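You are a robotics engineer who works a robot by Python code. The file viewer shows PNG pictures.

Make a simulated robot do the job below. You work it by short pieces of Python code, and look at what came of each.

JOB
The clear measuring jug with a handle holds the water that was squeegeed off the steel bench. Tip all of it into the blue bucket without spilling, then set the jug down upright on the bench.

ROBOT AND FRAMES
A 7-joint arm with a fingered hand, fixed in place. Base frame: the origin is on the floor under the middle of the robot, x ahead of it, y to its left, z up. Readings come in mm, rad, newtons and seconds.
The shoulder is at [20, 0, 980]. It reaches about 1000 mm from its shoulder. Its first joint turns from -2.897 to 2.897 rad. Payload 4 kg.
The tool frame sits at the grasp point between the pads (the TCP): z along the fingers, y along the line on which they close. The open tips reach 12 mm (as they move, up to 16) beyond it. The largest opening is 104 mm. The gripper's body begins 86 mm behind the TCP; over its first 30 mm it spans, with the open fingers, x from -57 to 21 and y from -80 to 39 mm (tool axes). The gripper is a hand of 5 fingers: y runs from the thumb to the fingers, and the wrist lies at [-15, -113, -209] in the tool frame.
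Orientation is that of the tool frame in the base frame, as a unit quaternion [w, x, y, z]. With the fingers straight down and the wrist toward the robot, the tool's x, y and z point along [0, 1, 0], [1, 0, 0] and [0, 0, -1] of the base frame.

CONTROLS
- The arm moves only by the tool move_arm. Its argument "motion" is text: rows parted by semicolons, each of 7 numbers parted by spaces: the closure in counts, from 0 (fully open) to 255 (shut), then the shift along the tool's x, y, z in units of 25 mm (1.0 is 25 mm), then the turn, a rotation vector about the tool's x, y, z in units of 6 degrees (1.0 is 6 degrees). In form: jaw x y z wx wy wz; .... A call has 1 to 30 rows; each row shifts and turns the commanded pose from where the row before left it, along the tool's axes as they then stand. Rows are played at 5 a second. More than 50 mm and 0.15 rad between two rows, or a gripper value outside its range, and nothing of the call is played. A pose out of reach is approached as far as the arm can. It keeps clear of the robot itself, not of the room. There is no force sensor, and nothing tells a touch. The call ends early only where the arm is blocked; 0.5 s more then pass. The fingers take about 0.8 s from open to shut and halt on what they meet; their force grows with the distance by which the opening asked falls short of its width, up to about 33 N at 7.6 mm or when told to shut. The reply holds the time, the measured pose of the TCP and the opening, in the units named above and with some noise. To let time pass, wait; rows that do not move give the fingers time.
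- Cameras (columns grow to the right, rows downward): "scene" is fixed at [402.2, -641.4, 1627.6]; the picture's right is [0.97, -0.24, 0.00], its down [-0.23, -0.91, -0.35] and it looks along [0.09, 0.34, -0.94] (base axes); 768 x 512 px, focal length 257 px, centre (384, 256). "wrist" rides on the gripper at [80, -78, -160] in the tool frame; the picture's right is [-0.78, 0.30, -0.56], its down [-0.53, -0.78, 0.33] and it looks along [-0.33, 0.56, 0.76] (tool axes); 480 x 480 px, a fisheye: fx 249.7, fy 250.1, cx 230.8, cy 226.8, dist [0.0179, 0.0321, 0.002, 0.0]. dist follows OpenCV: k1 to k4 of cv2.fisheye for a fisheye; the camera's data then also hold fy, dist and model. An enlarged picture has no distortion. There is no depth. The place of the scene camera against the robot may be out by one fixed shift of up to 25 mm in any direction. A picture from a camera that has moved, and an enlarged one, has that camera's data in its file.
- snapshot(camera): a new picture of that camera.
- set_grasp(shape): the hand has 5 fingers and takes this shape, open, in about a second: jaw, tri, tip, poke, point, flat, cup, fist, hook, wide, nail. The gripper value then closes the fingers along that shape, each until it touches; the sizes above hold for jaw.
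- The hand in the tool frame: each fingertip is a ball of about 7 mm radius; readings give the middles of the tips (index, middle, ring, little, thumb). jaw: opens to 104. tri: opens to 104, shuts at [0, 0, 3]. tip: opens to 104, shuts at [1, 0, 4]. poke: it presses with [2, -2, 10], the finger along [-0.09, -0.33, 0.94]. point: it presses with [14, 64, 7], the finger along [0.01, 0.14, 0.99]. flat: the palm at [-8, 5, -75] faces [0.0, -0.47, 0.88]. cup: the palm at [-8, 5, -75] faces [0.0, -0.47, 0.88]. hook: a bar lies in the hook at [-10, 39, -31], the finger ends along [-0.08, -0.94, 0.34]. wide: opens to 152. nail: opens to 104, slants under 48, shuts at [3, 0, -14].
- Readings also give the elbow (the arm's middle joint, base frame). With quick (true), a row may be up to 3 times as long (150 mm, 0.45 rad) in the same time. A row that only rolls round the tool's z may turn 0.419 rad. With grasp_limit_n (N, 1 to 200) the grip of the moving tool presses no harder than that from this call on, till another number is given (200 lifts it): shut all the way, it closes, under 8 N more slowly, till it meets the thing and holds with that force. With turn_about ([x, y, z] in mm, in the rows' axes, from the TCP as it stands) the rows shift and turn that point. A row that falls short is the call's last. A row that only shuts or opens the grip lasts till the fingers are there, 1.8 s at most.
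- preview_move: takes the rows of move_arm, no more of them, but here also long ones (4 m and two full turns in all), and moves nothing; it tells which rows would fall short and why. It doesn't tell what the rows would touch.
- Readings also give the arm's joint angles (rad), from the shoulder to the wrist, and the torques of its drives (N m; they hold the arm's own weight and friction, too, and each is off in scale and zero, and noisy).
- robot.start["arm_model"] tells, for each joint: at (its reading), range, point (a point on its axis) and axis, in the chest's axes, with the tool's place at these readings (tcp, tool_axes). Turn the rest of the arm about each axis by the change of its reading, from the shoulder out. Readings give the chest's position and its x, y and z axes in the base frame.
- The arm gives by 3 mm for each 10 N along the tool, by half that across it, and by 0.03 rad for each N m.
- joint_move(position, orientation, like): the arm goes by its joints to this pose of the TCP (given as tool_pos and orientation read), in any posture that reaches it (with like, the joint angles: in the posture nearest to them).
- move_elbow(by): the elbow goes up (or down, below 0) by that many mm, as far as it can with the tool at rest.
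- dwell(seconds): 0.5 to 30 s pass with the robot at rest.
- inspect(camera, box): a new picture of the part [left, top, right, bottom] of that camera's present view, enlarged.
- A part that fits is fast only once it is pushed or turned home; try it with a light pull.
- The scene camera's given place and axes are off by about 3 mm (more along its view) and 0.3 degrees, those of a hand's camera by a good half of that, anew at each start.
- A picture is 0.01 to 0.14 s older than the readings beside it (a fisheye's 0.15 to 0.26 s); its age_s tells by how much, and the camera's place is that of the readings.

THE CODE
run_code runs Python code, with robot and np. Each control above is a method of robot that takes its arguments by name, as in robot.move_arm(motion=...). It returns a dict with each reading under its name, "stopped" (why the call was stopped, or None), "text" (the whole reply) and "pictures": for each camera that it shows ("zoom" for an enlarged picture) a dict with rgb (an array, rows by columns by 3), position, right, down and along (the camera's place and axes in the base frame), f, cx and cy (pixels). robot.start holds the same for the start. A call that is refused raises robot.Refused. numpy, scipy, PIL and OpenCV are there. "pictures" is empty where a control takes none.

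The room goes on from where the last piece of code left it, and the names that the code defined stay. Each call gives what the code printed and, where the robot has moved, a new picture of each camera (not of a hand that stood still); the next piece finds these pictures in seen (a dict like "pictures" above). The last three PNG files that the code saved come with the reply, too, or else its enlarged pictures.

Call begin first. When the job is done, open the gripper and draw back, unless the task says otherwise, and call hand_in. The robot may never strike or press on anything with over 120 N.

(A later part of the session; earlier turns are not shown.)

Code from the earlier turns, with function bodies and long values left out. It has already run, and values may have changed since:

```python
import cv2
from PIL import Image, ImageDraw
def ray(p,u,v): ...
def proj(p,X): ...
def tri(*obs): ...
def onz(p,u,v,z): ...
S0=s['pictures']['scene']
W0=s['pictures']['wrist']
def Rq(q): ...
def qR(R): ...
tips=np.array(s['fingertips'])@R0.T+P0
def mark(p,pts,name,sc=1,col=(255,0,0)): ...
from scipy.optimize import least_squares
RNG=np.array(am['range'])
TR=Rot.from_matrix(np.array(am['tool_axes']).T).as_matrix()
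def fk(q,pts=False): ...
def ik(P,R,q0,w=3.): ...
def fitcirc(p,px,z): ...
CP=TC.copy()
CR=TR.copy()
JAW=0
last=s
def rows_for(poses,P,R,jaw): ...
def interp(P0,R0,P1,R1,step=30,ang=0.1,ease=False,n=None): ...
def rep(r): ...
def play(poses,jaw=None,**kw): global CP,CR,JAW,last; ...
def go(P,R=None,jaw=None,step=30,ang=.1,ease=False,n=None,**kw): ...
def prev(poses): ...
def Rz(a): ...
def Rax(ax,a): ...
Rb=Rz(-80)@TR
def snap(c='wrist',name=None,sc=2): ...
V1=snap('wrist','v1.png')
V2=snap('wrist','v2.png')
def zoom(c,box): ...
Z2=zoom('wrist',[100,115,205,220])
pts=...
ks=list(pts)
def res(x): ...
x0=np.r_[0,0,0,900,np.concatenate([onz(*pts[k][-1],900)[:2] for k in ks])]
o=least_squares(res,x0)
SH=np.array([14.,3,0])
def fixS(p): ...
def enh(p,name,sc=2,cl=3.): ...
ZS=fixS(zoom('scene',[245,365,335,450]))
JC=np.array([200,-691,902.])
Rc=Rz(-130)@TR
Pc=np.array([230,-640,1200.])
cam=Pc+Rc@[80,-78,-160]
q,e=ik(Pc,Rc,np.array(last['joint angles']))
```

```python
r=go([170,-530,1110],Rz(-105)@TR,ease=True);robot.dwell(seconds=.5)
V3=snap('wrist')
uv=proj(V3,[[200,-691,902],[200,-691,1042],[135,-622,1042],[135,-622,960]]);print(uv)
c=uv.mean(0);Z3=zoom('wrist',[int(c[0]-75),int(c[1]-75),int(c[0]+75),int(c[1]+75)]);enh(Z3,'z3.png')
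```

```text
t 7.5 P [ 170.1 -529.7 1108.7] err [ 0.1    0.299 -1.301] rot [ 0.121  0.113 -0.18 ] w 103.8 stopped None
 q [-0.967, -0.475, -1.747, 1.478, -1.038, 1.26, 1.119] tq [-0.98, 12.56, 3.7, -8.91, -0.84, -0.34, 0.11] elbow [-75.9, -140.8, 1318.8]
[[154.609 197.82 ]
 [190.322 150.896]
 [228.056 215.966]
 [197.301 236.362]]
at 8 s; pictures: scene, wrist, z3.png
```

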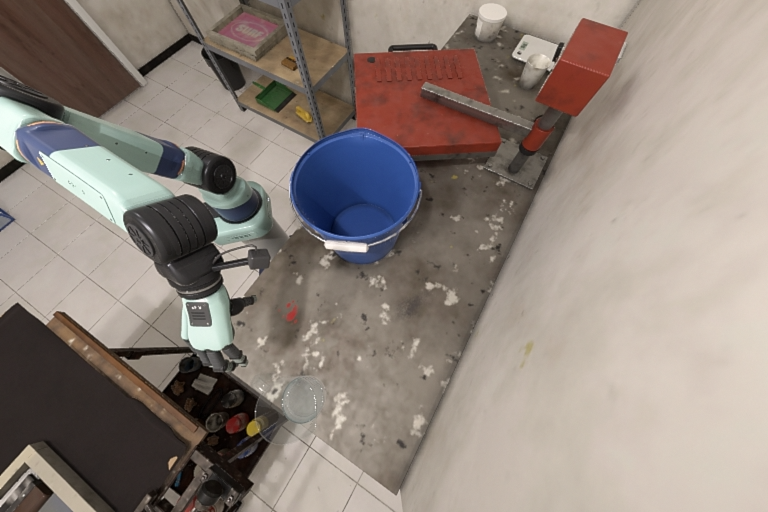

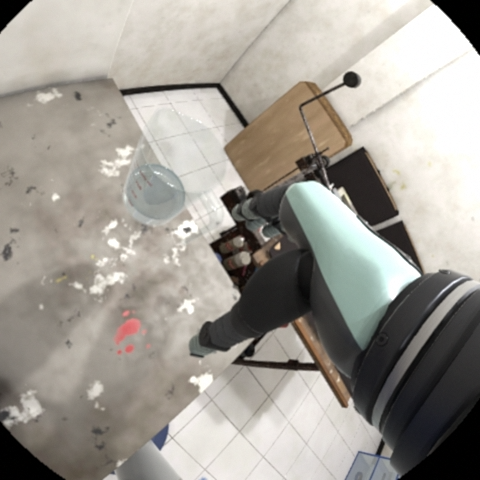

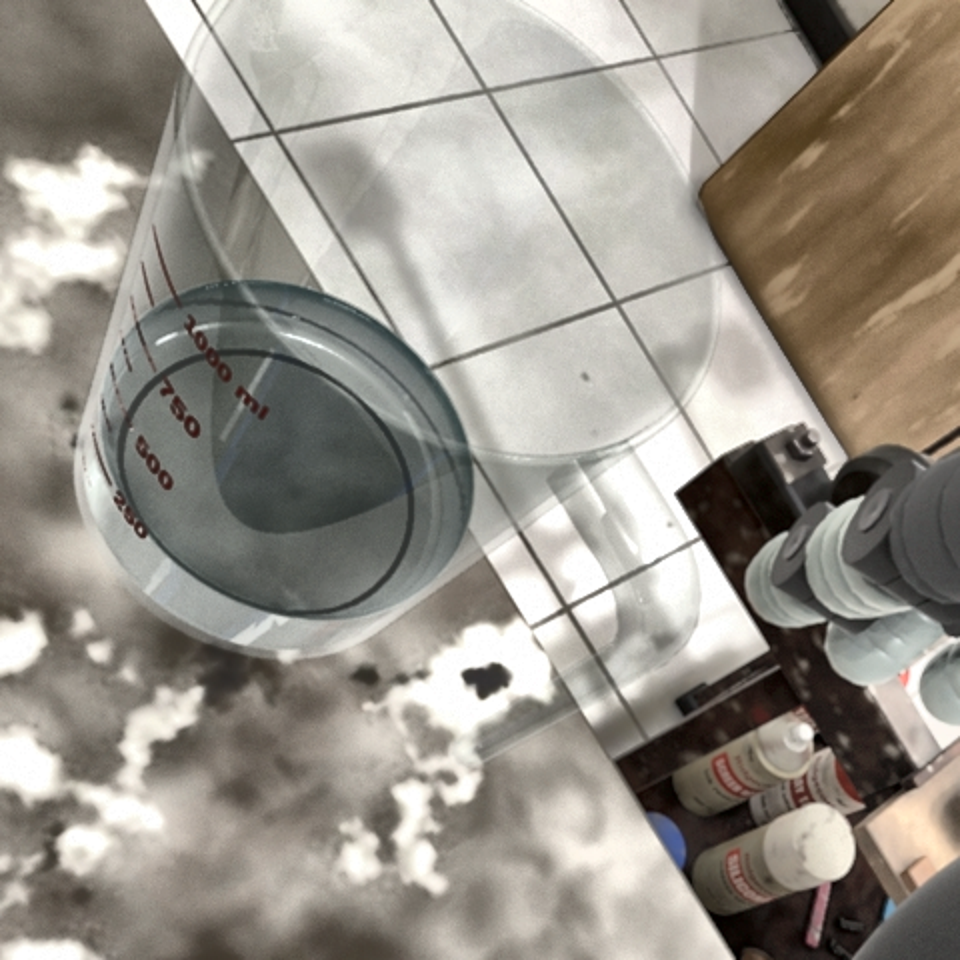

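```python
rimobs=[(ZS,np.array([(350,600),(372,460),(440,325),(560,200),(720,137),(870,155),(1000,245),(1072,400),(380,760),(480,900),(650,960)])/2),
(Z2,np.array([(131,180),(140,230),(180,290),(240,332),(320,345),(390,322),(422,260),(405,195)])),
(Z3,np.array([(183,150),(215,250),(290,350),(400,430),(550,462),(680,405),(720,290),(680,160),(580,35)])/2)]
baseobs=[(ZS,np.array([(755,420),(790,290),(900,185),(1090,215),(1152,370),(1100,540),(940,622),(800,560)])/2),
(Z2,np.array([(118,345),(135,308),(185,292),(250,320),(280,380),(262,420),(210,435),(145,405)])),
(Z3,np.array([(122,450),(165,372),(240,351),(350,395),(411,505),(380,582),(300,616),(180,570)])/2)]
def fit3(obs,z0):
    def f(x):
        return np.concatenate([[np.hypot(*(onz(p,u,v,x[2])[:2]-x[:2]))-x[3] for u,v in px] for p,px in obs])
    o=least_squares(f,[200,-691,z0,50]);return o.x,o.fun
print(fit3(rimobs,1040));print(fit3(baseobs,902))
print('handle root',tri((ZS,490/2,295/2),(Z3,592/2,455/2)))
print('handle corner',tri((ZS,325/2,165/2),(Z3,660/2,655/2)))
print('handle end',tri((ZS,570/2,130/2),(Z3,470/2,745/2)))
print('spout',tri((ZS,1060/2,815/2),(Z2,268,70)))
# printing table
print('table corner',tri((fixS(S0),60,312),(V2,548/2,1010/2)))
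print('table corner2',tri((fixS(S0),207,431),(V2,443/2,580/2),(V1,552/2,755/2)))
print('knob',tri((fixS(S0),212,490),(V2,482/2,482/2),(V1,616/2,700/2)))
```

```text
(array([ 203.592, -690.442, 1041.634,   60.001]), array([ 1.662,  1.039, -0.304, -0.928, -2.036, -3.005, -2.601, -2.326,  1.96 ,  2.263,  1.223,  1.702,  2.609,  3.16 ,  2.529, -1.734, -3.612,
       -3.225, -2.694,  0.267,  0.702,  0.857,  0.99 , -0.491, -1.154, -0.059,  0.42 ,  2.786]))
(array([ 204.169, -689.38 ,  906.715,   40.575]), array([ 1.89 ,  0.685, -0.278, -1.889, -1.696,  1.5  ,  2.38 ,  3.024,  1.443,  2.058,  0.587, -2.942, -2.557, -0.859, -0.132,  0.057, -0.117,
        0.135, -0.185, -1.442, -0.603, -0.566,  0.115, -0.611]))
handle root (array([ 165.87 , -647.633, 1034.735]), [0.5, 0.5])
handle corner (array([ 131.39 , -619.88 , 1013.902]), [1.6, 1.6])
handle end (array([ 139.328, -622.688,  926.302]), [1.2, 1.2])
spout (array([ 253.808, -742.273, 1042.534]), [4.0, 4.0])
table corner (array([-573.488, -243.474,  806.391]), [28.3, 28.3])
table corner2 (array([-139.74 , -720.123,  745.141]), [3.3, 8.2, 9.9])
knob (array([ -84.606, -846.062,  816.863]), [3.8, 5.2, 7.4])
at 8 s; pictures: none, as the robot has not moved
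```

```python
JC=np.array([203,-690,902.]);BC=np.array([441,-282,1162.])
def Rh(h,th=0):
    hv=np.array([np.cos(np.radians(h)),np.sin(np.radians(h)),0]);up=np.array([0,0,1.]);t=np.radians(th)
    x=np.cos(t)*up+np.sin(t)*hv;z=np.cos(t)*hv-np.sin(t)*up
    return np.c_[x,np.cross(z,x),z]
def hv(h): return np.array([np.cos(np.radians(h)),np.sin(np.radians(h)),0])
def chain(poses,q,show=True):
    P,R=fk(q)
    for p,r in poses:
        for pp,rr in interp(P,R,p,r,40,.15): q,e=ik(pp,rr,q)
        P,R=np.array(p,float),r
        J=fk(q,True)[2]
        if show: print(np.round(P),q,round(e,1),'el',np.round(J[3]),'wr',np.round(J[5]))
    return q
H=-46.5
q=np.array(last['joint angles'])
poses=[(np.array([90,-560,1130.]),Rh(H,10)),(JC-170*hv(H)+[0,0,100],Rh(H,0)),(JC-90*hv(H)+[0,0,100],Rh(H,0)),(JC-90*hv(H)+[0,0,380],Rh(H,0)),
(BC-140*hv(15)+[0,0,130],Rh(15,0)),(BC-100*hv(15)+[0,0,160],Rh(15,60)),(BC-0*hv(15)+[0,0,170],Rh(15,120))]
chain(poses,q);prev(poses)
```

```text
[  90. -560. 1130.] [ 0.419  0.081 -1.166  2.117 -0.288 -0.464  1.781] 0.0 el [  48.  -13. 1359.] wr [  29. -331. 1152.]
[  86. -567. 1002.] [ 0.786  0.638 -0.892  2.223 -0.109 -1.142  2.101] 0.0 el [ 180. -160. 1285.] wr [  24. -337.  987.]
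[ 141. -625. 1002.] [ 0.737  0.722 -0.838  2.035  0.027 -0.985  2.07 ] 0.0 el [ 206. -169. 1265.] wr [  79. -395.  987.]
[ 141. -625. 1282.] [ 0.508  0.139 -1.003  1.735 -0.199 -0.249  1.881] 0.0 el [  66.  -26. 1356.] wr [  79. -395. 1267.]
[ 306. -318. 1292.] [-0.484 -1.057 -0.86   2.032 -1.031  0.304  1.829] 0.0 el [-273. -154. 1167.] wr [  74. -263. 1277.]
[ 344. -308. 1322.] [-0.83  -0.558 -0.89   1.353 -0.842  1.368  1.178] 0.0 el [-116. -148. 1302.] wr [ 201. -229. 1496.]
[ 441. -282. 1332.] [-2.578 -0.463 -2.546  0.631 -1.216  1.987  0.498] 16.2 el [ 164.  -91. 1320.] wr [ 487. -146. 1512.]
would fall short: row 5, 6, 7 (row 5: the arm would meet the robot's body; short by 206.0 mm and 0.646 rad; another posture of the arm reaches the last pose)
fingertips at the last pose, as now bent (base frame): [[460.0, -337.0, 1326.0], [445.0, -342.0, 1334.0], [433.0, -345.0, 1346.0], [429.0, -344.0, 1370.0], [425.0, -225.0, 1330.0]]
at 8 s; pictures: scene, wrist
```

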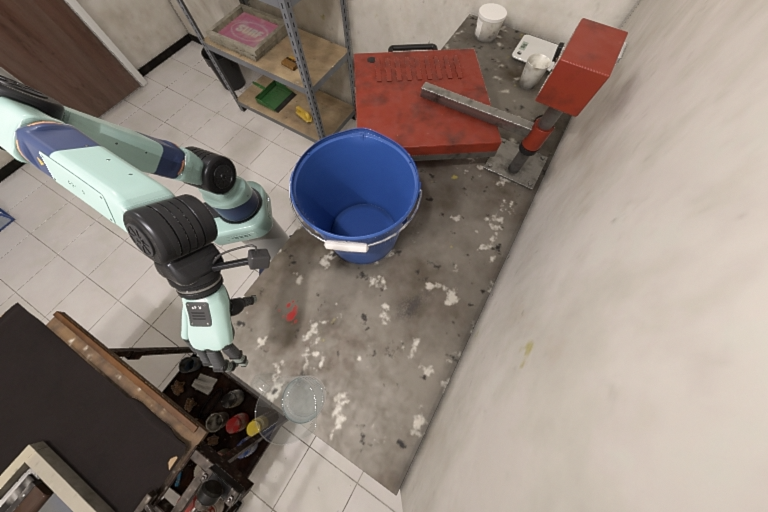

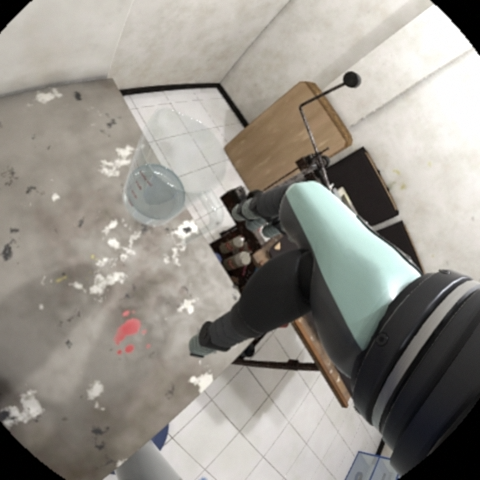

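```python
def tcp_for_lip(L,R,lip): return np.array(L)-R@lip
def pq(poses):
    rows,_,_=rows_for(poses,CP,CR,JAW);r=robot.preview_move(motion='; '.join(rows));return r['text'].split('\n')[0]
for name,lip,rg in (('handle',np.array([45,0,165.]),93),('body',np.array([50,0,75.]),0)):
  for h in (30,45,60,80):
    poses=[(np.array([90,-560,1130.]),Rh(H,10)),(JC-rg*hv(H)+[0,0,100],Rh(H,0)),(JC-rg*hv(H)+[0,0,380],Rh(H,0)),
      (np.array([280,-560,1290.]),Rh(0,0))]
    for th,dz,dr in ((0,170,-40),(30,130,-30),(60,70,-20),(90,30,0),(110,10,0),(125,10,0)):
        R=Rh(h,th);poses.append((tcp_for_lip(BC+dr*hv(h)+[0,0,dz],R,lip),R))
    print(name,h,pq(poses))
    if h==60: chain(poses,q)
```

```text
handle 30 every row is in reach
handle 45 every row is in reach
handle 60 would fall short: row 5, 6, 7 (row 5: joint 7 at its end (1 is at the shoulder); short by 38.0 mm and 0.349 rad; another posture of the arm reaches the last pose)
[  90. -560. 1130.] [ 0.419  0.081 -1.166  2.117 -0.288 -0.464  1.781] 0.0 el [  48.  -13. 1359.] wr [  29. -331. 1152.]
[ 139. -623. 1002.] [ 0.727  0.727 -0.855  2.043  0.022 -0.991  2.084] 0.0 el [ 209. -168. 1264.] wr [  77. -393.  987.]
[ 139. -623. 1282.] [ 0.482  0.134 -1.032  1.741 -0.21  -0.251  1.889] 0.0 el [  65.  -24. 1357.] wr [  77. -393. 1267.]
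[ 280. -560. 1290.] [ 0.815  0.27  -0.788  1.57  -1.251 -0.987  2.915] 0.0 el [  89.  -74. 1346.] wr [  71. -447. 1275.]
[ 338. -460. 1287.] [ 1.378  0.573  0.     1.111 -1.571 -1.76   2.982] 22.5 el [  60. -202. 1299.] wr [ 132. -573. 1256.]
[ 343. -451. 1336.] [ 1.097  0.586 -0.578  0.733 -1.571 -1.896  2.982] 18.1 el [ 116. -187. 1297.] wr [ 144. -547. 1414.]
[ 370. -405. 1352.] [ 0.841  0.546 -0.943  0.531 -1.743 -1.898  2.89 ] 0.0 el [ 151. -147. 1305.] wr [ 213. -450. 1526.]
[ 418. -321. 1357.] [ 0.121  0.398 -1.28   0.718 -2.337 -1.66   2.731] 0.0 el [ 166.  -18. 1330.] wr [ 313. -277. 1566.]
[ 448. -270. 1342.] [-0.409  0.434 -1.562  0.877 -2.688 -1.469  2.705] 0.0 el [ 167.   63. 1325.] wr [ 379. -163. 1544.]
[ 470. -232. 1333.] [-0.639  0.553 -1.714  0.957 -2.84  -1.373  2.692] 0.0 el [ 180.  119. 1303.] wr [ 426.  -82. 1513.]
handle 80 would fall short: row 5, 6, 7, 8 (row 5: joint 7 at its end (1 is at the shoulder); short by 92.0 mm and 0.89 rad; another posture of the arm reaches the last pose)
body 30 would fall short: row 6 (row 6: joint 7 at its end (1 is at the shoulder); short by 2.0 mm and 0.122 rad; another posture of the arm reaches the last pose)
body 45 every row is in reach
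body 60 every row is in reach
[  90. -560. 1130.] [ 0.419  0.081 -1.166  2.117 -0.288 -0.464  1.781] 0.0 el [  48.  -13. 1359.] wr [  29. -331. 1152.]
[ 203. -690. 1002.] [ 0.694  0.859 -0.84   1.789  0.153 -0.807  2.067] 0.0 el [ 241. -184. 1228.] wr [ 141. -460.  987.]
[ 203. -690. 1282.] [ 0.66   0.378 -0.867  1.502 -0.168 -0.195  2.021] 0.0 el [ 131.  -86. 1333.] wr [ 141. -460. 1267.]
[ 280. -560. 1290.] [ 1.052  0.227 -0.485  1.57  -1.309 -0.918  2.89 ] 0.0 el [  62.  -74. 1350.] wr [  71. -447. 1275.]
[ 384. -382. 1282.] [ 1.236  0.422 -0.04   1.307 -1.571 -1.675  2.982] 0.3 el [  71. -147. 1327.] wr [ 181. -506. 1267.]
[ 381. -386. 1286.] [ 1.158  0.389 -0.131  1.063 -1.926 -1.65   2.906] 0.0 el [  78. -132. 1332.] wr [ 188. -493. 1378.]
[ 391. -369. 1272.] [ 0.97   0.267 -0.178  1.043 -2.355 -1.493  2.788] 0.0 el [  77.  -83. 1346.] wr [ 234. -414. 1446.]
[ 416. -325. 1267.] [ 0.192  0.142 -0.695  1.139 -2.842 -1.279  2.817] 0.0 el [  73.  -10. 1356.] wr [ 310. -282. 1476.]
[ 430. -300. 1260.] [-0.633  0.348 -1.609  1.23  -2.842 -1.185  2.697] 0.0 el [ 125.   77. 1337.] wr [ 361. -194. 1461.]
[ 442. -280. 1262.] [-0.759  0.545 -1.798  1.275 -2.842 -1.124  2.62 ] 0.0 el [ 163.  135. 1305.] wr [ 398. -130. 1442.]
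body 80 would fall short: row 5, 6 (row 5: joint 7 at its end (1 is at the shoulder); short by 91.0 mm and 0.593 rad; another posture of the arm reaches the last pose)
at 8 s; pictures: scene, wrist
```

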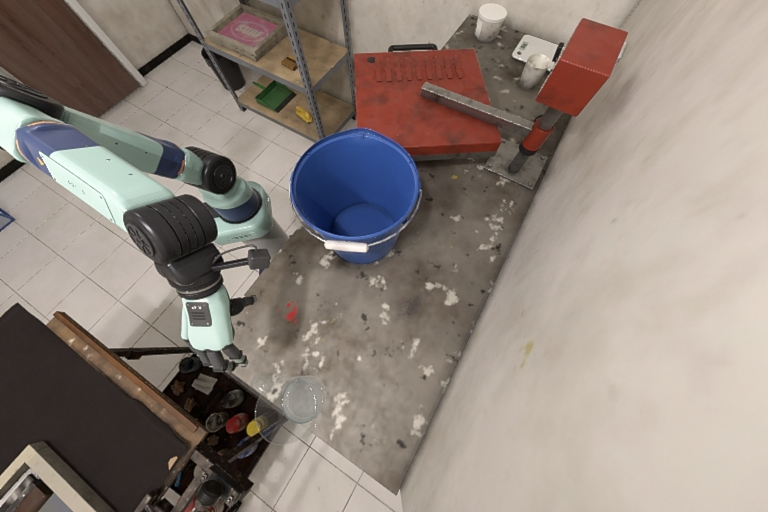

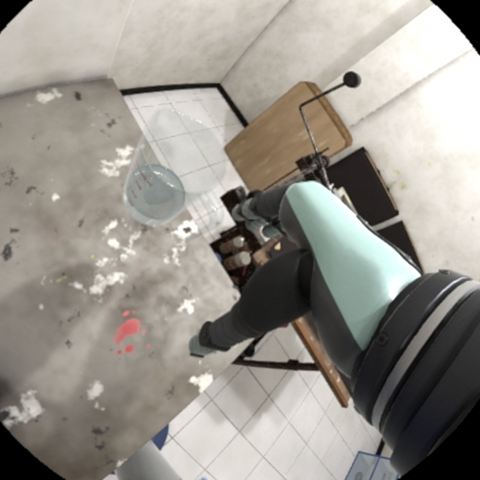

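```python
r=go([100,-530,1130],Rh(H,0),ease=True,ang=.12);robot.dwell(seconds=.5)
V4=snap('wrist')
uv=proj(V4,[[200,-691,902],[200,-691,1042],[135,-622,1042],[135,-622,930]]);print(uv)
print(proj(fixS(S0),CP))
```

```text
t 13.6 P [ 100.4 -531.4 1129.4] err [ 0.4 -1.4 -0.6] rot [ 0.042 -0.107 -0.068] w 103.8 stopped None
 q [0.979, 0.033, -0.534, 2.243, -0.087, -0.703, 1.656] tq [-0.04, -7.22, -0.43, -8.26, -0.12, -1.45, -0.01] elbow [28.3, -10.6, 1360.3]
[[274.624 329.699]
 [212.819 298.994]
 [249.86  291.585]
 [304.908 321.639]]
[[203.664 336.914]]
at 14 s; pictures: scene, wrist
```

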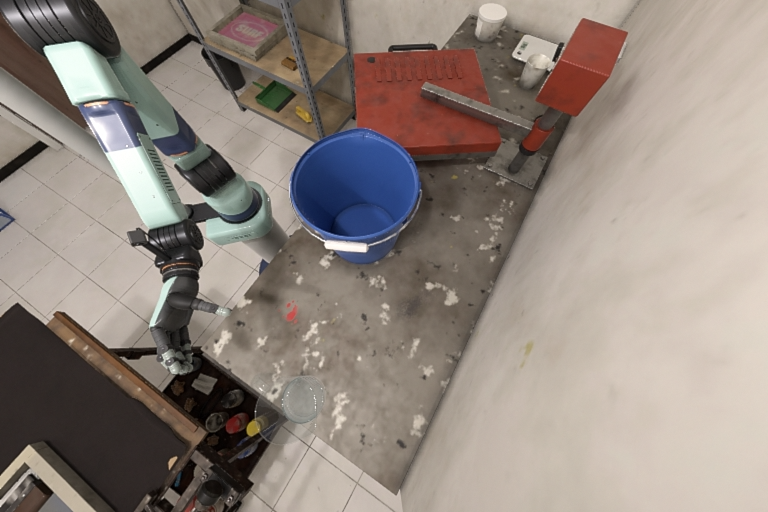

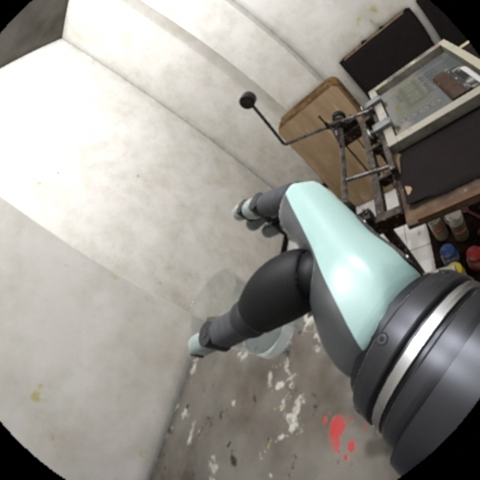

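```python
d=fixS(S0)['position']-(CP+CR@[0,0,-40]);d/=np.linalg.norm(d)
ax=np.cross([0,0,1],d);Rv=Rax(ax,np.degrees(np.arccos(d[2])))@CR
r=go([100,-530,1150],Rv,ease=True)
def rect(p,O,ea,eb,ra,rb,sc=3):
    a=np.arange(ra[0],ra[1],1/sc);b=np.arange(rb[1],rb[0],-1/sc);A,B=np.meshgrid(a,b)
    X=O+A[...,None]*ea+B[...,None]*eb;uv=proj(p,X.reshape(-1,3)).reshape(*A.shape,2).astype(np.float32)
    return cv2.remap(np.ascontiguousarray(p['rgb']),uv[...,0],uv[...,1],cv2.INTER_CUBIC)
def handpic(label,x=3):
    u,v=proj(fixS(S0),CP+CR@[0,0,-40])[0]
    p=fixS(zoom('scene',[int(u-70),int(v-65),int(u+70),int(v+65)]))
    im=Image.fromarray(rect(p,CP+CR[:,0]*x,CR[:,1],CR[:,2],(-110,110),(-140,40),2.3));dr=ImageDraw.Draw(im);k=2.3
    for g in range(-100,101,20):
        for h in range(-120,41,20):
            dr.ellipse([(g+110)*k-1,(40-h)*k-1,(g+110)*k+1,(40-h)*k+1],fill=(0,0,255) if g or h else (255,0,0))
    for t in last['fingertips']: dr.ellipse([(t[1]+110)*k-2,(40-t[2])*k-2,(t[1]+110)*k+2,(40-t[2])*k+2],fill=(255,0,0))
    dr.text((5,5),label,fill=(255,0,0));return np.array(im)
def grip(j,n=1,**kw):
    global JAW,last
    JAW=j;last=robot.move_arm(motion='; '.join(['%d 0 0 0 0 0 0'%j]*n),**kw);print(j,last['width'],last['fingertips']);return last
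def shape(sh):
    global JAW,last
    JAW=0;last=robot.set_grasp(shape=sh);print(sh,last['width'],last['fingertips'])
ims=[handpic('jaw0')]
grip(200);ims.append(handpic('jaw200'))
shape('wide');ims.append(handpic('wide0'))
grip(80);ims.append(handpic('wide80'))
shape('hook');ims.append(handpic('hook0'))
grip(128);ims.append(handpic('hook128'))
grip(255);ims.append(handpic('hook255'))
shape('cup');ims.append(handpic('cup0'))
grip(128);ims.append(handpic('cup128'))
Image.fromarray(np.vstack([np.hstack(ims[i:i+3]) for i in (0,3,6)])).save('hands.png')
```

```text
t 16.8 P [ 101.6 -529.9 1150.8] err [1.6   0.102 0.799] rot [-0.054  0.166 -0.174] w 103.8 stopped None
 q [1.466, -0.122, 0.017, 2.051, 0.908, -0.117, 0.115] tq [-0.33, -7.49, -0.03, -9.6, -0.16, -0.99, -0.03] elbow [15.1, 49.1, 1356.3]
200 22.7 [[5.6, 17.8, 4.2], [-10.7, 18.0, 3.2], [-27.0, 18.1, 0.1], [-42.9, 21.0, -11.7], [0.0, -20.0, 3.2]]
wide 149.9 [[5.5, 81.2, -12.8], [-10.7, 79.5, -10.7], [-28.3, 80.7, -14.9], [-47.2, 75.5, -33.8], [-1.4, -83.1, -13.9]]
80 103.3 [[5.9, 57.1, 2.2], [-10.8, 59.0, 4.8], [-27.8, 60.7, 0.2], [-43.2, 56.7, -19.0], [0.2, -59.4, 1.1]]
hook 40.2 [[7.9, 35.0, -14.7], [-10.8, 38.7, -8.4], [-27.9, 31.4, -15.2], [-47.6, 24.2, -27.9], [48.6, 49.2, -41.7]]
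128 20.2 [[7.6, 10.4, -32.9], [-10.1, 12.3, -28.2], [-27.0, 9.0, -33.6], [-44.5, 4.3, -45.4], [46.9, 49.3, -42.0]]
255 0.9 [[6.7, 2.8, -55.0], [-9.6, 2.3, -53.7], [-27.9, -0.1, -56.3], [-44.0, -2.5, -61.0], [39.6, 51.9, -42.6]]
cup 50.0 [[19.1, 94.4, -21.9], [-9.6, 104.7, -18.1], [-37.4, 92.8, -18.8], [-62.3, 71.4, -33.3], [52.3, 41.0, -35.1]]
128 31.4 [[16.8, 80.7, -10.0], [-9.5, 93.2, -6.9], [-36.3, 84.7, -11.8], [-60.7, 63.5, -27.0], [53.6, 41.3, -34.9]]
at 28 s; pictures: scene, wrist, hands.png
```

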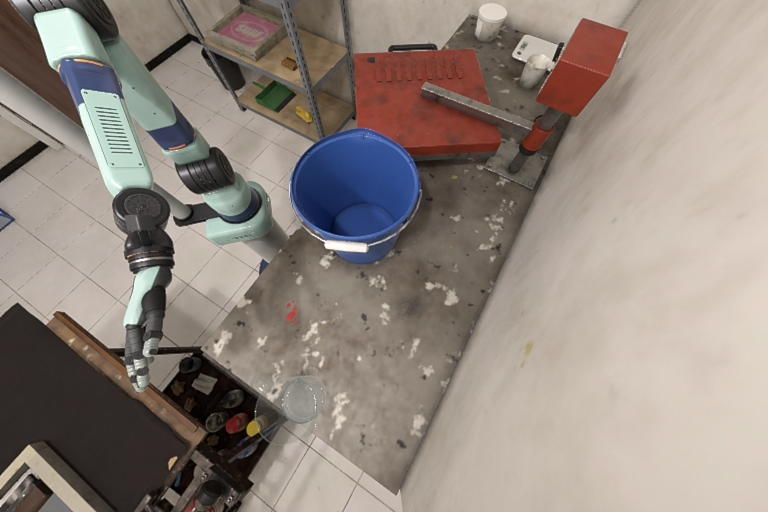

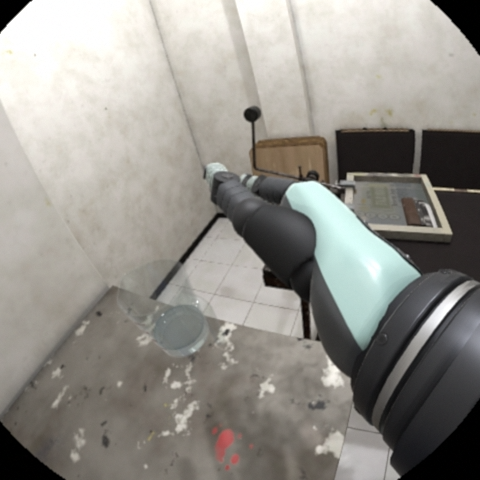

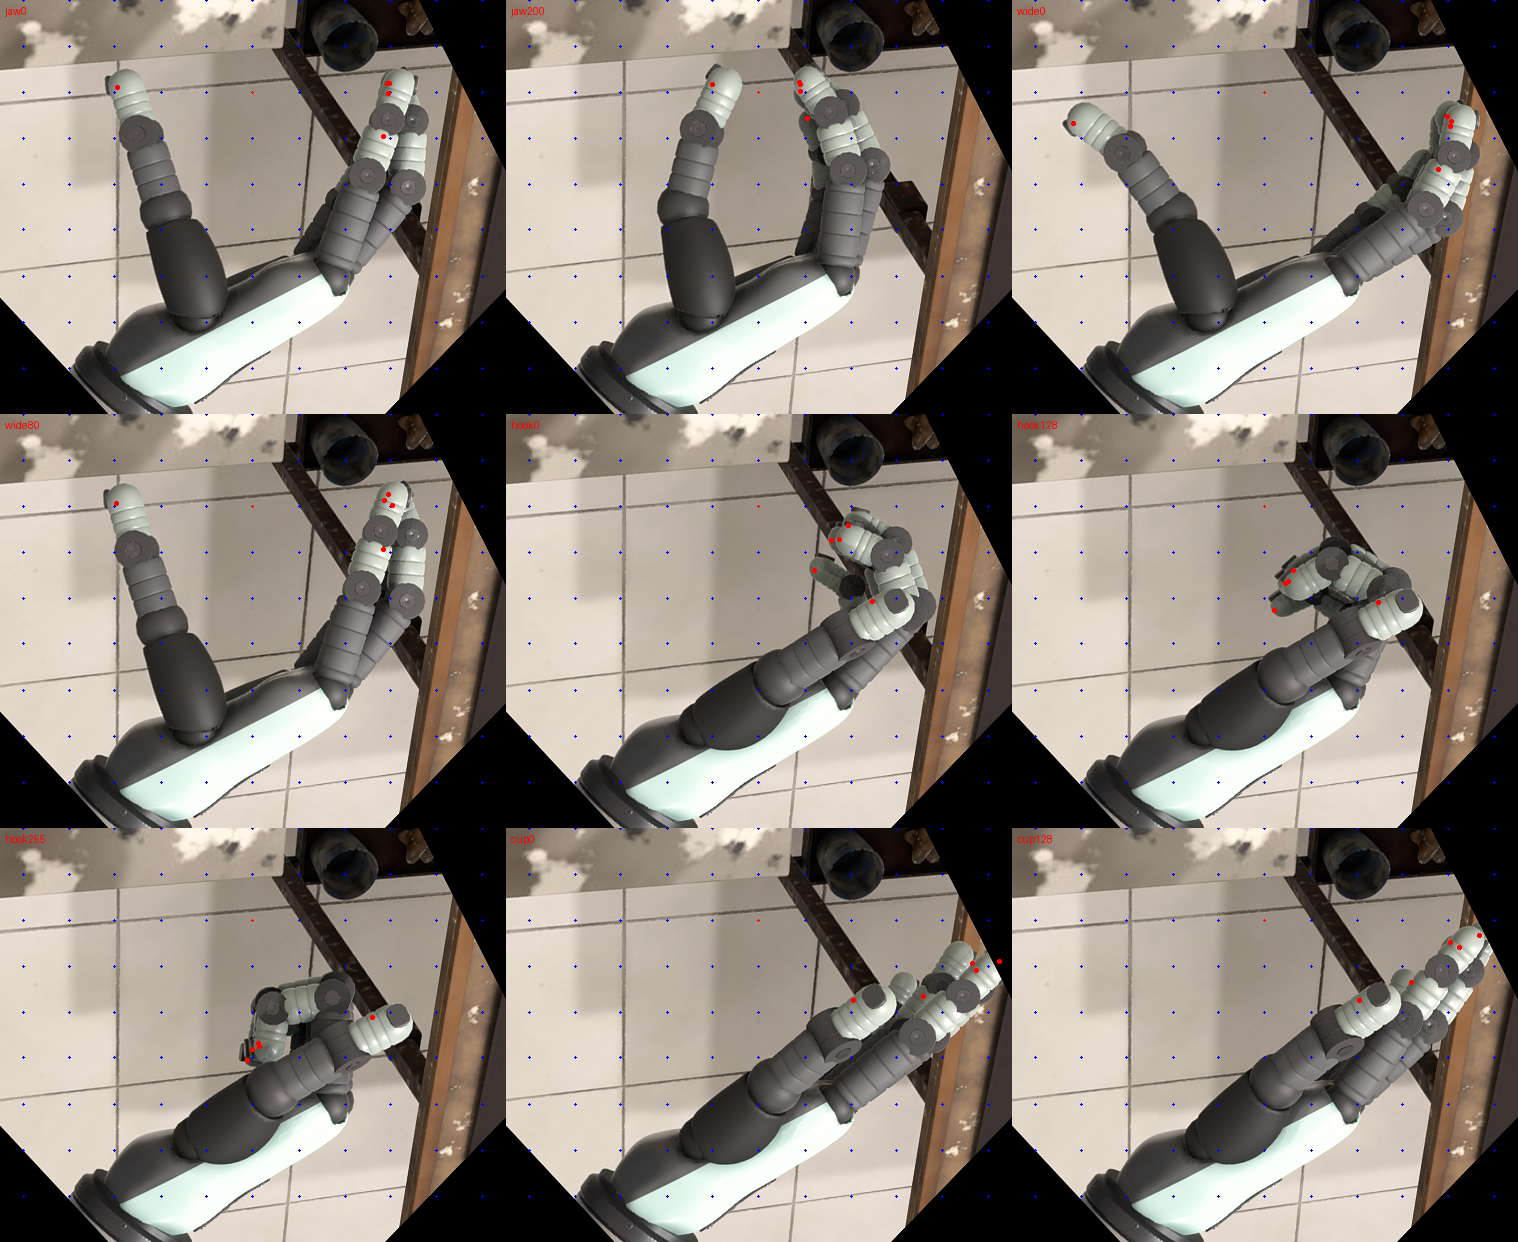

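```python
SH=np.array([17.,5,0]);ZS=fixS(ZS)
Z5=zoom('wrist',[105,240,245,380]);enh(Z5,'z5.png')
wobs=[(ZS,np.array([(667,440),(700,300),(790,195),(1160,290),(1168,420),(1100,600),(1000,675),(880,707),(760,662),(690,570)])/2),
(Z3,np.array([(105,400),(150,320),(250,281),(380,325),(470,460),(440,570),(330,618)])/2)]
print('water',fit3(wobs,930))
def circ(c,r,n=72):
    a=np.linspace(0,2*np.pi,n);return np.c_[c[0]+r*np.cos(a),c[1]+r*np.sin(a),np.full(n,c[2])]
def jugpts(C=JC,R=None):
    R=Rz(H) if R is None else R
    L=[circ([0,0,140],60),circ([0,0,3],49),[[73,0,140]]]
    for sy in (-11,11):
        L.append([[-r_,sy,z_] for r_,z_ in [(60,135),(70,135),(80,134),(90,130),(97,121),(99,110),(98.5,100),(98,90),(97.4,80),(96.8,70),(96.2,60),(95.6,50),(95,40),(94.4,30),(94,24)]])
    return np.vstack(L)@R.T+C
mark(ZS,jugpts(),'a.png',2);mark(Z5,jugpts(),'b.png',2)
```

```text
water (array([ 204.092, -689.576,  927.911,   49.854]), array([-0.1  ,  0.786,  0.099,  1.38 , -0.092,  0.694, -0.53 ,  0.254,  0.089, -0.021, -0.555, -1.232,  0.202,  0.073, -0.04 , -0.533, -0.474]))
at 28 s; pictures: z5.png, a.png, b.png
```

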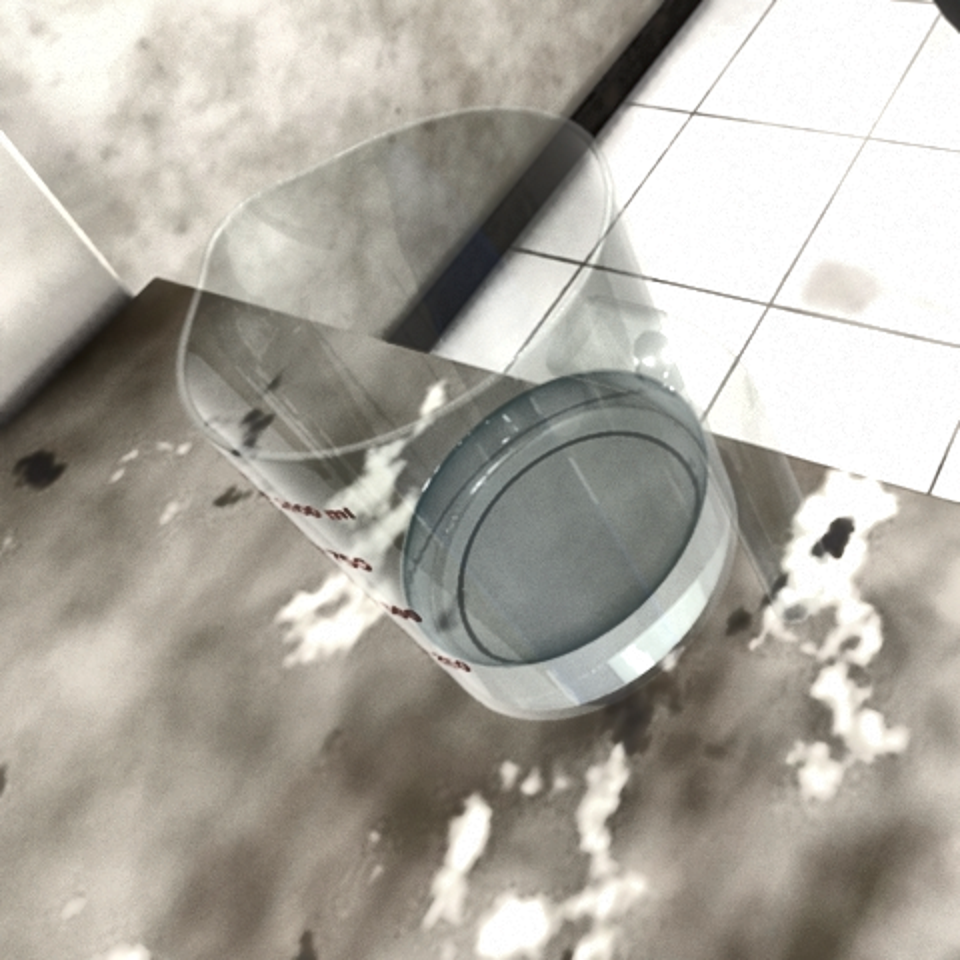

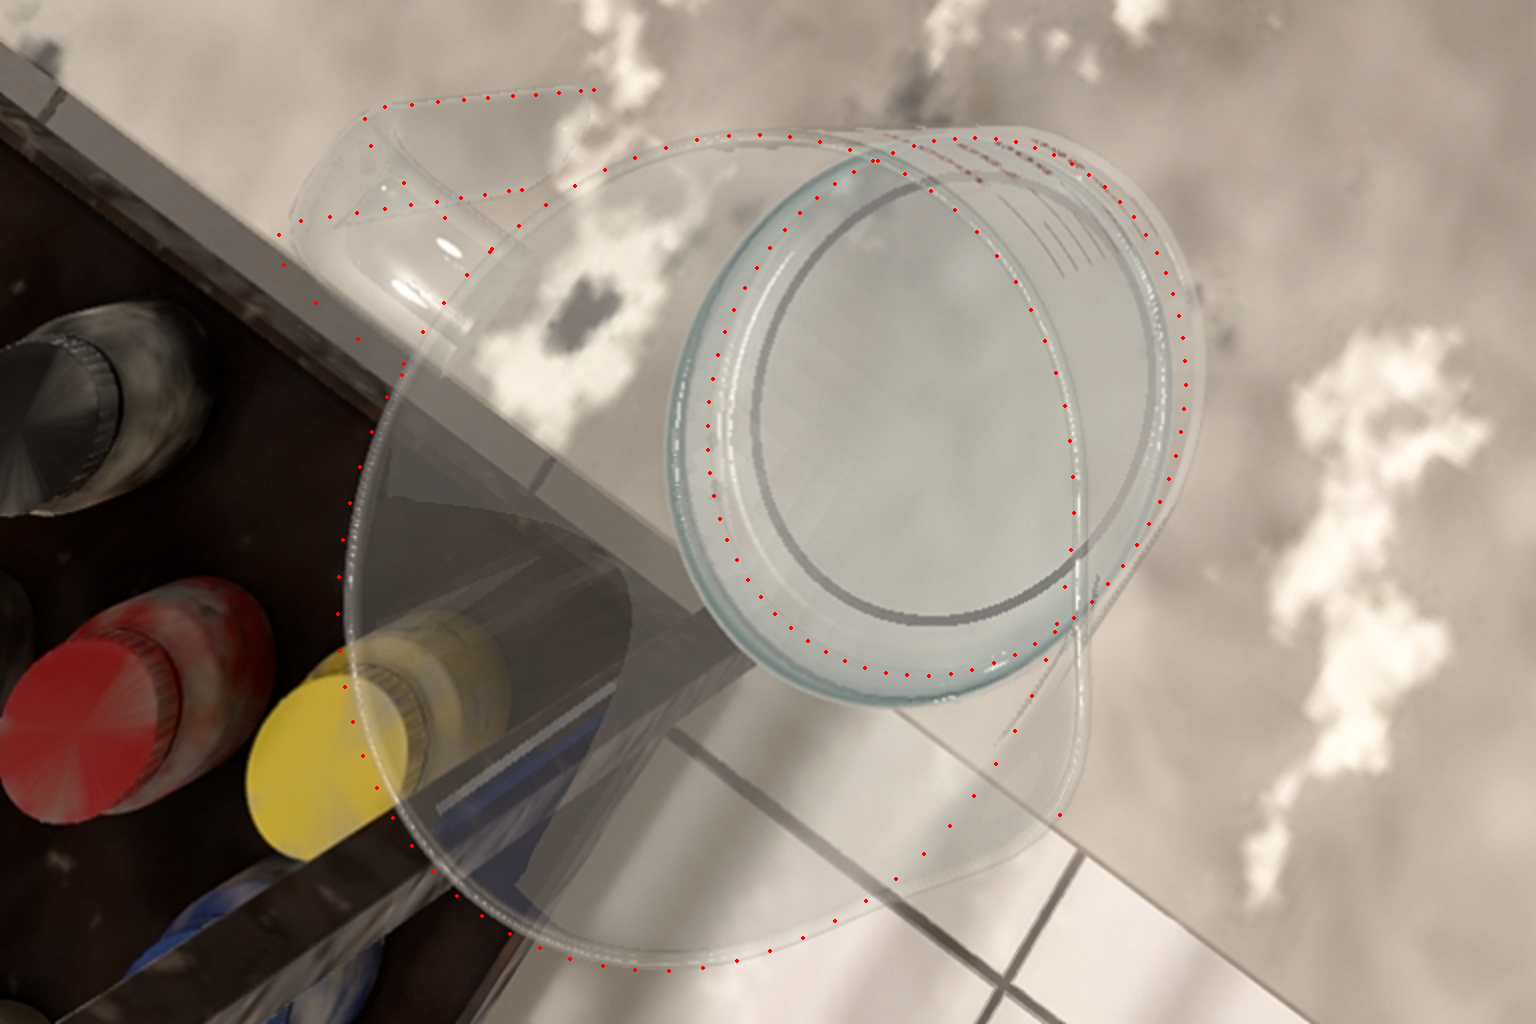

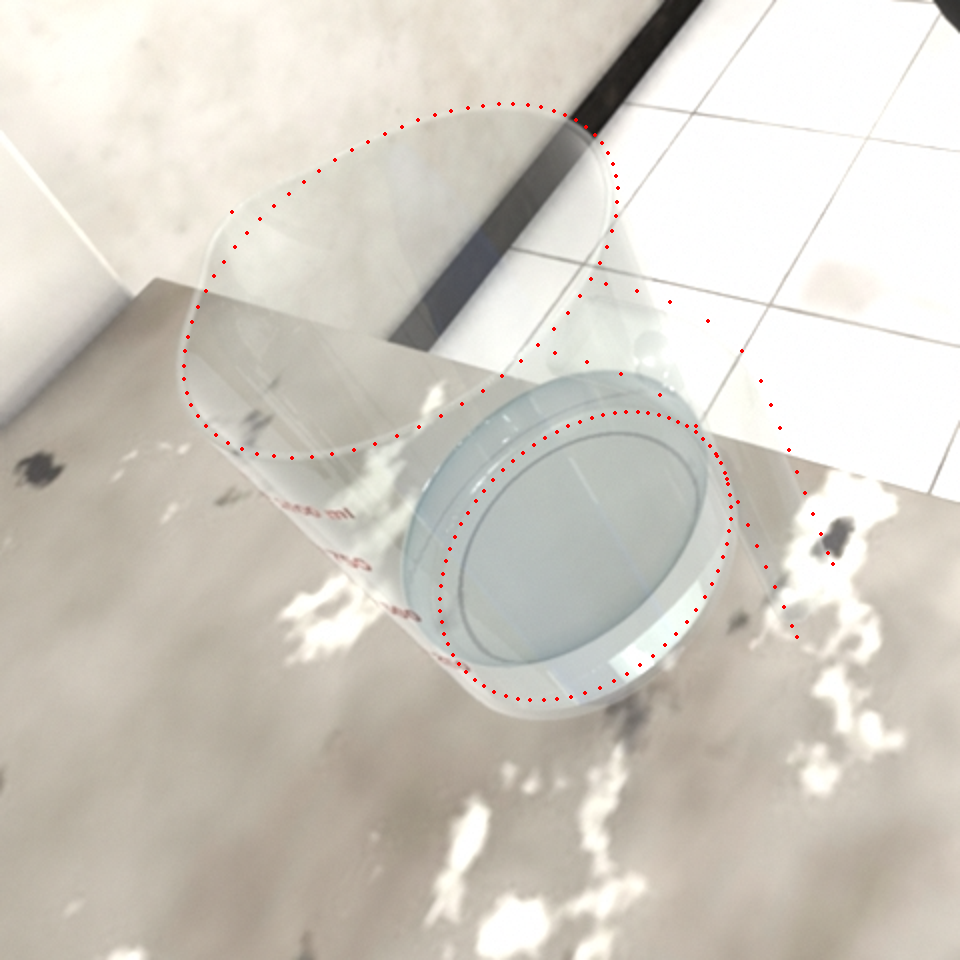

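```python
JC=np.array([204,-689.5,900.])
PITCH=3
RG=Rh(H,PITCH);PG=JC-21*hv(H)+[0,0,88]
RJ=Rz(H)  # jug frame: x to the spout, z up
lipJ=np.array([73,0,140.])
lipT=RG.T@(JC+RJ@lipJ-PG);print(lipT)
def path(h):
    poses=[(PG-130*hv(H)+[0,0,120],RG),(PG-90*hv(H),RG),(PG,RG),(PG+[0,0,290],RG),(np.array([290,-560,1278.]),Rh(0,PITCH))]
    for th,dz,dr in ((0,168,-30),(30,130,-20),(60,70,-10),(90,30,0),(110,10,0),(125,10,0)):
        R=Rh(h,th+PITCH);poses.append((tcp_for_lip(BC+dr*hv(h)+[0,0,dz],R,lipT),R))
    return poses
rng=np.random.default_rng(0);sols=[]
poses=path(40)
for i in range(60):
    q,e=ik(*poses[0],rng.uniform(RNG[:,0],RNG[:,1])*.8)
    if e<.5:
        el=fk(q,True)[2][3]
        if el[0]<-60 and el[2]>1050: sols.append(q);print(q,np.round(el))
```

```text
[56.848  0.    91.15 ]
[-0.452 -0.652 -1.674  2.121  0.286 -0.743  0.673] [-187. -101. 1282.]
[ 2.693  0.679  1.486  2.12  -2.842  0.751 -2.507] [-195. -103. 1276.]
[ 2.693  0.679  1.486  2.12  -2.842  0.751 -2.507] [-195. -103. 1276.]
[ 2.693  0.679  1.486  2.12  -2.842  0.751 -2.507] [-195. -103. 1276.]
[ 2.693  0.679  1.486  2.12  -2.842  0.751 -2.507] [-195. -103. 1276.]
[-0.449 -0.992 -1.48   2.121  0.407 -0.861  0.227] [-266. -138. 1188.]
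[ 2.702  0.806  1.563  2.12  -2.79   0.791 -2.68 ] [-228. -117. 1243.]
[ 2.693  0.679  1.486  2.12  -2.842  0.751 -2.507] [-195. -103. 1276.]
[ 2.693  0.679  1.486  2.12  -2.842  0.751 -2.507] [-195. -103. 1276.]
[-0.664 -0.322 -2.059  2.121  0.082 -0.678  1.193] [ -75.  -74. 1340.]
[-0.445 -0.705 -1.639  2.121  0.311 -0.759  0.599] [-202. -106. 1270.]
[ 2.693  0.679  1.486  2.12  -2.842  0.751 -2.507] [-195. -103. 1276.]
[ 2.693  0.679  1.486  2.12  -2.842  0.751 -2.507] [-195. -103. 1276.]
[ 2.693  0.679  1.486  2.12  -2.842  0.751 -2.507] [-195. -103. 1276.]
at 28 s; pictures: none, as the robot has not moved
```

```python
for q0 in ([-0.449,-0.992,-1.48,2.121,0.407,-0.861,0.227],[2.3,1.3,1.6,2.1,.4,-.86,-.1],[-0.452,-0.652,-1.674,2.121,0.286,-0.743,0.673],last['joint angles']):
    q,e=ik(*poses[0],np.array(q0));print('start',e);chain(poses,q)
```

```text
start 5.645765389575778e-13
[ 100. -580. 1108.] [-0.449 -0.992 -1.48   2.121  0.407 -0.861  0.227] 0.0 el [-266. -138. 1188.] wr [  38. -350. 1104.]
[ 128. -609.  988.] [-0.671 -1.255 -1.749  2.09   0.06  -1.034  0.299] 0.0 el [-263. -225. 1098.] wr [  65. -379.  984.]
[ 190. -674.  988.] [-0.91  -1.288 -1.779  1.852  0.105 -1.028  0.261] 0.0 el [-204. -288. 1086.] wr [ 127. -444.  984.]
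[ 190. -674. 1278.] [-0.833 -0.816 -1.469  1.549  0.905 -0.785 -0.2  ] 0.0 el [-166. -205. 1240.] wr [ 127. -444. 1274.]
[ 290. -560. 1278.] [-0.838 -1.185 -1.129  1.569  1.793 -0.458 -1.419] 0.0 el [-215. -262. 1123.] wr [  80. -447. 1274.]
[ 346. -362. 1278.] [-1.058 -1.446 -0.839  1.661  2.288 -0.809 -1.956] 0.0 el [-165. -329. 1027.] wr [ 112. -410. 1274.]
[ 343. -364. 1294.] [-1.099 -1.139 -0.836  1.391  2.265 -1.219 -2.165] 0.0 el [-137. -307. 1139.] wr [ 130. -395. 1395.]
[ 363. -348. 1287.] [-1.202 -0.853 -0.953  1.245  2.156 -1.47  -2.348] 0.0 el [ -83. -267. 1230.] wr [ 207. -330. 1467.]
[ 401. -315. 1286.] [-1.485 -0.584 -1.232  1.128  2.003 -1.658 -2.513] 0.0 el [   2. -209. 1297.] wr [ 325. -231. 1496.]
[ 428. -293. 1278.] [-1.817 -0.504 -1.513  1.088  1.825 -1.784 -2.614] 0.0 el [  65. -178. 1313.] wr [ 407. -162. 1477.]
[ 450. -275. 1279.] [-2.115 -0.52  -1.722  1.038  1.629 -1.905 -2.719] 0.0 el [ 118. -161. 1310.] wr [ 466. -113. 1453.]
start 3.2528809703786793e-13
[ 100. -580. 1108.] [ 2.646  1.256  1.792  2.12   0.444 -0.972 -0.08 ] 0.0 el [-298. -172. 1098.] wr [  38. -350. 1104.]
[ 128. -609.  988.] [ 2.496  1.494  1.538  2.09   0.061 -1.048  0.021] 0.0 el [-282. -228. 1009.] wr [  65. -379.  984.]
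[ 190. -674.  988.] [ 2.258  1.501  1.529  1.852  0.069 -1.047  0.013] 0.0 el [-221. -293. 1007.] wr [ 127. -444.  984.]
[ 190. -674. 1278.] [ 2.248  1.049  1.881  1.549  0.792 -0.964 -0.404] 0.0 el [-186. -257. 1169.] wr [ 127. -444. 1274.]
[ 290. -560. 1278.] [ 2.234  1.306  2.128  1.569  1.623 -0.594 -1.382] 0.0 el [-206. -289. 1080.] wr [  80. -447. 1274.]
[ 346. -362. 1278.] [ 2.001  1.529  2.403  1.661  2.121 -0.903 -1.865] 0.0 el [-138. -345.  996.] wr [ 112. -410. 1274.]
[ 343. -364. 1294.] [ 1.966  1.211  2.397  1.391  2.125 -1.3   -2.104] 0.0 el [-117. -328. 1114.] wr [ 130. -395. 1395.]
[ 363. -348. 1287.] [ 1.87   0.923  2.268  1.245  2.03  -1.546 -2.304] 0.0 el [ -69. -290. 1209.] wr [ 207. -330. 1467.]
[ 401. -315. 1286.] [ 1.609  0.653  1.988  1.128  1.889 -1.727 -2.486] 0.0 el [  11. -231. 1282.] wr [ 325. -231. 1496.]
[ 428. -293. 1278.] [ 1.313  0.56   1.711  1.088  1.736 -1.839 -2.602] 0.0 el [  71. -195. 1302.] wr [ 407. -162. 1477.]
[ 450. -275. 1279.] [ 1.035  0.558  1.493  1.038  1.562 -1.943 -2.718] 0.0 el [ 123. -173. 1302.] wr [ 466. -113. 1453.]
start 3.817479161563845e-13
[ 100. -580. 1108.] [-0.452 -0.652 -1.674  2.121  0.286 -0.743  0.673] 0.0 el [-187. -101. 1282.] wr [  38. -350. 1104.]
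[ 128. -609.  988.] [-0.763 -0.973 -1.961  2.09   0.052 -1.017  0.642] 0.0 el [-207. -217. 1194.] wr [  65. -379.  984.]
[ 190. -674.  988.] [-0.998 -1.046 -2.007  1.852  0.139 -0.997  0.56 ] 0.0 el [-158. -276. 1170.] wr [ 127. -444.  984.]
[ 190. -674. 1278.] [-0.881 -0.487 -1.851  1.549  0.99  -0.513  0.119] 0.0 el [ -93. -137. 1316.] wr [ 127. -444. 1274.]
[ 290. -560. 1278.] [-0.701 -0.665 -1.595  1.569  0.788  0.245  0.08 ] 0.0 el [-159. -151. 1279.] wr [  80. -447. 1274.]
[ 346. -362. 1278.] [-0.695 -0.747 -1.413  1.661  0.731  0.755  0.071] 0.0 el [-178. -165. 1259.] wr [ 112. -410. 1274.]
[ 343. -364. 1294.] [-0.698 -0.438 -1.511  1.391  0.46   1.054  0.167] 0.0 el [-103. -104. 1324.] wr [ 130. -395. 1395.]
[ 363. -348. 1287.] [-0.842 -0.199 -1.636  1.245  0.181  1.198  0.161] 0.0 el [ -30.  -56. 1352.] wr [ 207. -330. 1467.]
[ 401. -315. 1286.] [-1.456 -0.185 -1.856  1.128 -0.471  1.368  0.352] 0.0 el [  12.  -69. 1354.] wr [ 325. -231. 1496.]
[ 428. -293. 1278.] [-1.922 -0.282 -1.988  1.088 -0.95   1.579  0.431] 0.0 el [  56.  -99. 1345.] wr [ 407. -162. 1477.]
[ 450. -275. 1279.] [-2.23  -0.376 -2.093  1.038 -1.254  1.756  0.393] 0.0 el [ 106. -110. 1333.] wr [ 466. -113. 1453.]
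start 1.045614264215532e-12
[ 100. -580. 1108.] [ 1.743  0.175  0.242  2.12  -0.072 -0.677  1.552] 0.0 el [   9.  -65. 1354.] wr [  38. -350. 1104.]
[ 128. -609.  988.] [ 1.651  0.527  0.231  2.09   0.015 -0.994  1.416] 0.0 el [   5. -190. 1308.] wr [  65. -379.  984.]
[ 190. -674.  988.] [ 1.528  0.651  0.245  1.852  0.167 -0.901  1.292] 0.0 el [  30. -230. 1282.] wr [ 127. -444.  984.]
[ 190. -674. 1278.] [ 1.363  0.225  0.036  1.549  0.682 -0.207  0.865] 0.0 el [  37.  -83. 1350.] wr [ 127. -444. 1274.]
[ 290. -560. 1278.] [ 2.42   0.865  1.733  1.569 -0.322  0.193  1.007] 0.0 el [-197. -191. 1227.] wr [  80. -447. 1274.]
[ 346. -362. 1278.] [ 2.271  1.185  2.057  1.661 -0.251  0.639  0.776] 0.0 el [-207. -269. 1123.] wr [ 112. -410. 1274.]
[ 343. -364. 1294.] [ 2.25   0.882  2.039  1.39  -0.378  1.035  0.698] 0.0 el [-164. -228. 1222.] wr [ 130. -395. 1395.]
[ 363. -348. 1287.] [ 2.142  0.602  1.939  1.245 -0.542  1.272  0.584] 0.0 el [ -96. -181. 1293.] wr [ 207. -330. 1467.]
[ 401. -315. 1286.] [ 1.757  0.36   1.634  1.128 -0.773  1.471  0.496] 0.0 el [  -5. -131. 1336.] wr [ 325. -231. 1496.]
[ 428. -293. 1278.] [ 1.3    0.364  1.373  1.088 -1.09   1.652  0.476] 0.0 el [  56. -130. 1335.] wr [ 407. -162. 1477.]
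[ 450. -275. 1279.] [ 0.975  0.431  1.212  1.037 -1.355  1.813  0.409] 0.0 el [ 109. -131. 1325.] wr [ 466. -113. 1453.]
at 28 s; pictures: none, as the robot has not moved
```

```python
shape('wide')
Pj=np.array([95,-545,1200.])
go(Pj,CR,ease=True)
qj,e=ik(Pj,RG,np.array([-0.452,-0.652,-1.674,2.121,0.286,-0.743,0.673]));print(qj,e,fk(qj,True)[2][3])
r=robot.joint_move(position=list(map(float,Pj)),orientation=qR(RG),like=list(map(float,qj)));last=r;CP=Pj.copy();CR=RG.copy();rep(r)
for h in (30,40,50): print(h,pq(path(h)))
```

```text
wide 127.4 [[6.1, 82.3, -14.6], [-10.9, 83.4, -13.4], [-27.6, 84.2, -15.9], [-48.1, 76.1, -35.5], [4.1, -81.6, -9.2]]
t 30.7 P [  98.  -547.4 1200.5] err [ 3.  -2.4  0.5] rot [-0.18   0.099 -0.188] w 151.9 stopped None
 q [1.302, -0.122, -0.15, 1.911, 2.161, -0.115, -1.164] tq [-0.3, -7.56, -0.14, -10.33, -0.25, 0.7, -0.08] elbow [5.5, 44.9, 1356.5]
[-0.061 -0.507 -1.265  2.089  0.581 -0.528  0.534] 7.42802487281328e-13 [-164.165  -11.307 1312.195]
Traceback (most recent call last):
  File "code18", line 6, in <module>
    r=robot.joint_move(position=list(map(float,Pj)),orientation=qR(RG),like=list(map(float,qj)));last=r;CP=Pj.copy();CR=RG.copy();rep(r)
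Refused: it found no way there; nothing moved
at 31 s; pictures: scene, wrist
```

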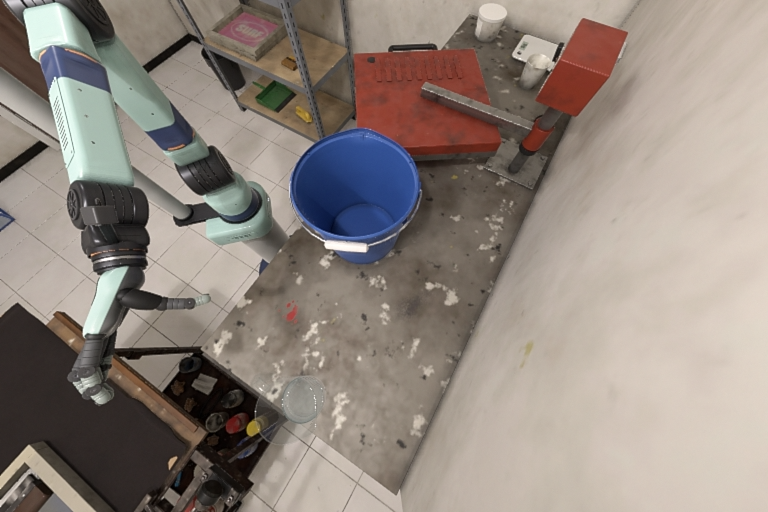

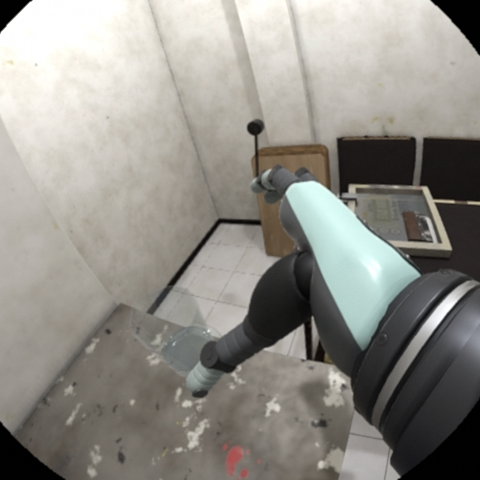

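```python
Pj=np.array([150,-640,1240.])
for like in ([-0.8,-0.7,-1.6,1.7,0.7,-0.6,0.2],[2.3,.7,1.5,1.7,.7,-.6,.2]):
    qj,e=ik(Pj,RG,np.array(like));print(qj,e,fk(qj,True)[2][3])
    try:
        r=robot.joint_move(position=list(map(float,Pj)),orientation=qR(RG),like=list(map(float,qj)));last=r;CP=Pj.copy();CR=RG.copy();rep(r);break
    except robot.Refused as ex: print(ex)
for h in (30,40,50): print(h,pq(path(h)))
```

```text
[-0.613 -0.611 -1.573  1.748  0.814 -0.607  0.164] 1.1449340788433608e-12 [-158.282 -125.567 1291.202]
t 35.6 P [ 150.7 -640.3 1239.2] err [ 0.7 -0.3 -0.8] rot [0.126 0.209 0.083] w 151.9 stopped None
 q [-0.614, -0.609, -1.576, 1.745, 0.817, -0.602, 0.161] tq [-0.76, 12.63, 4.93, -8.54, -0.84, -0.21, -0.1] elbow [-159.0, -124.4, 1289.7]
30 every row is in reach
40 every row is in reach
50 every row is in reach
at 36 s; pictures: scene, wrist
```

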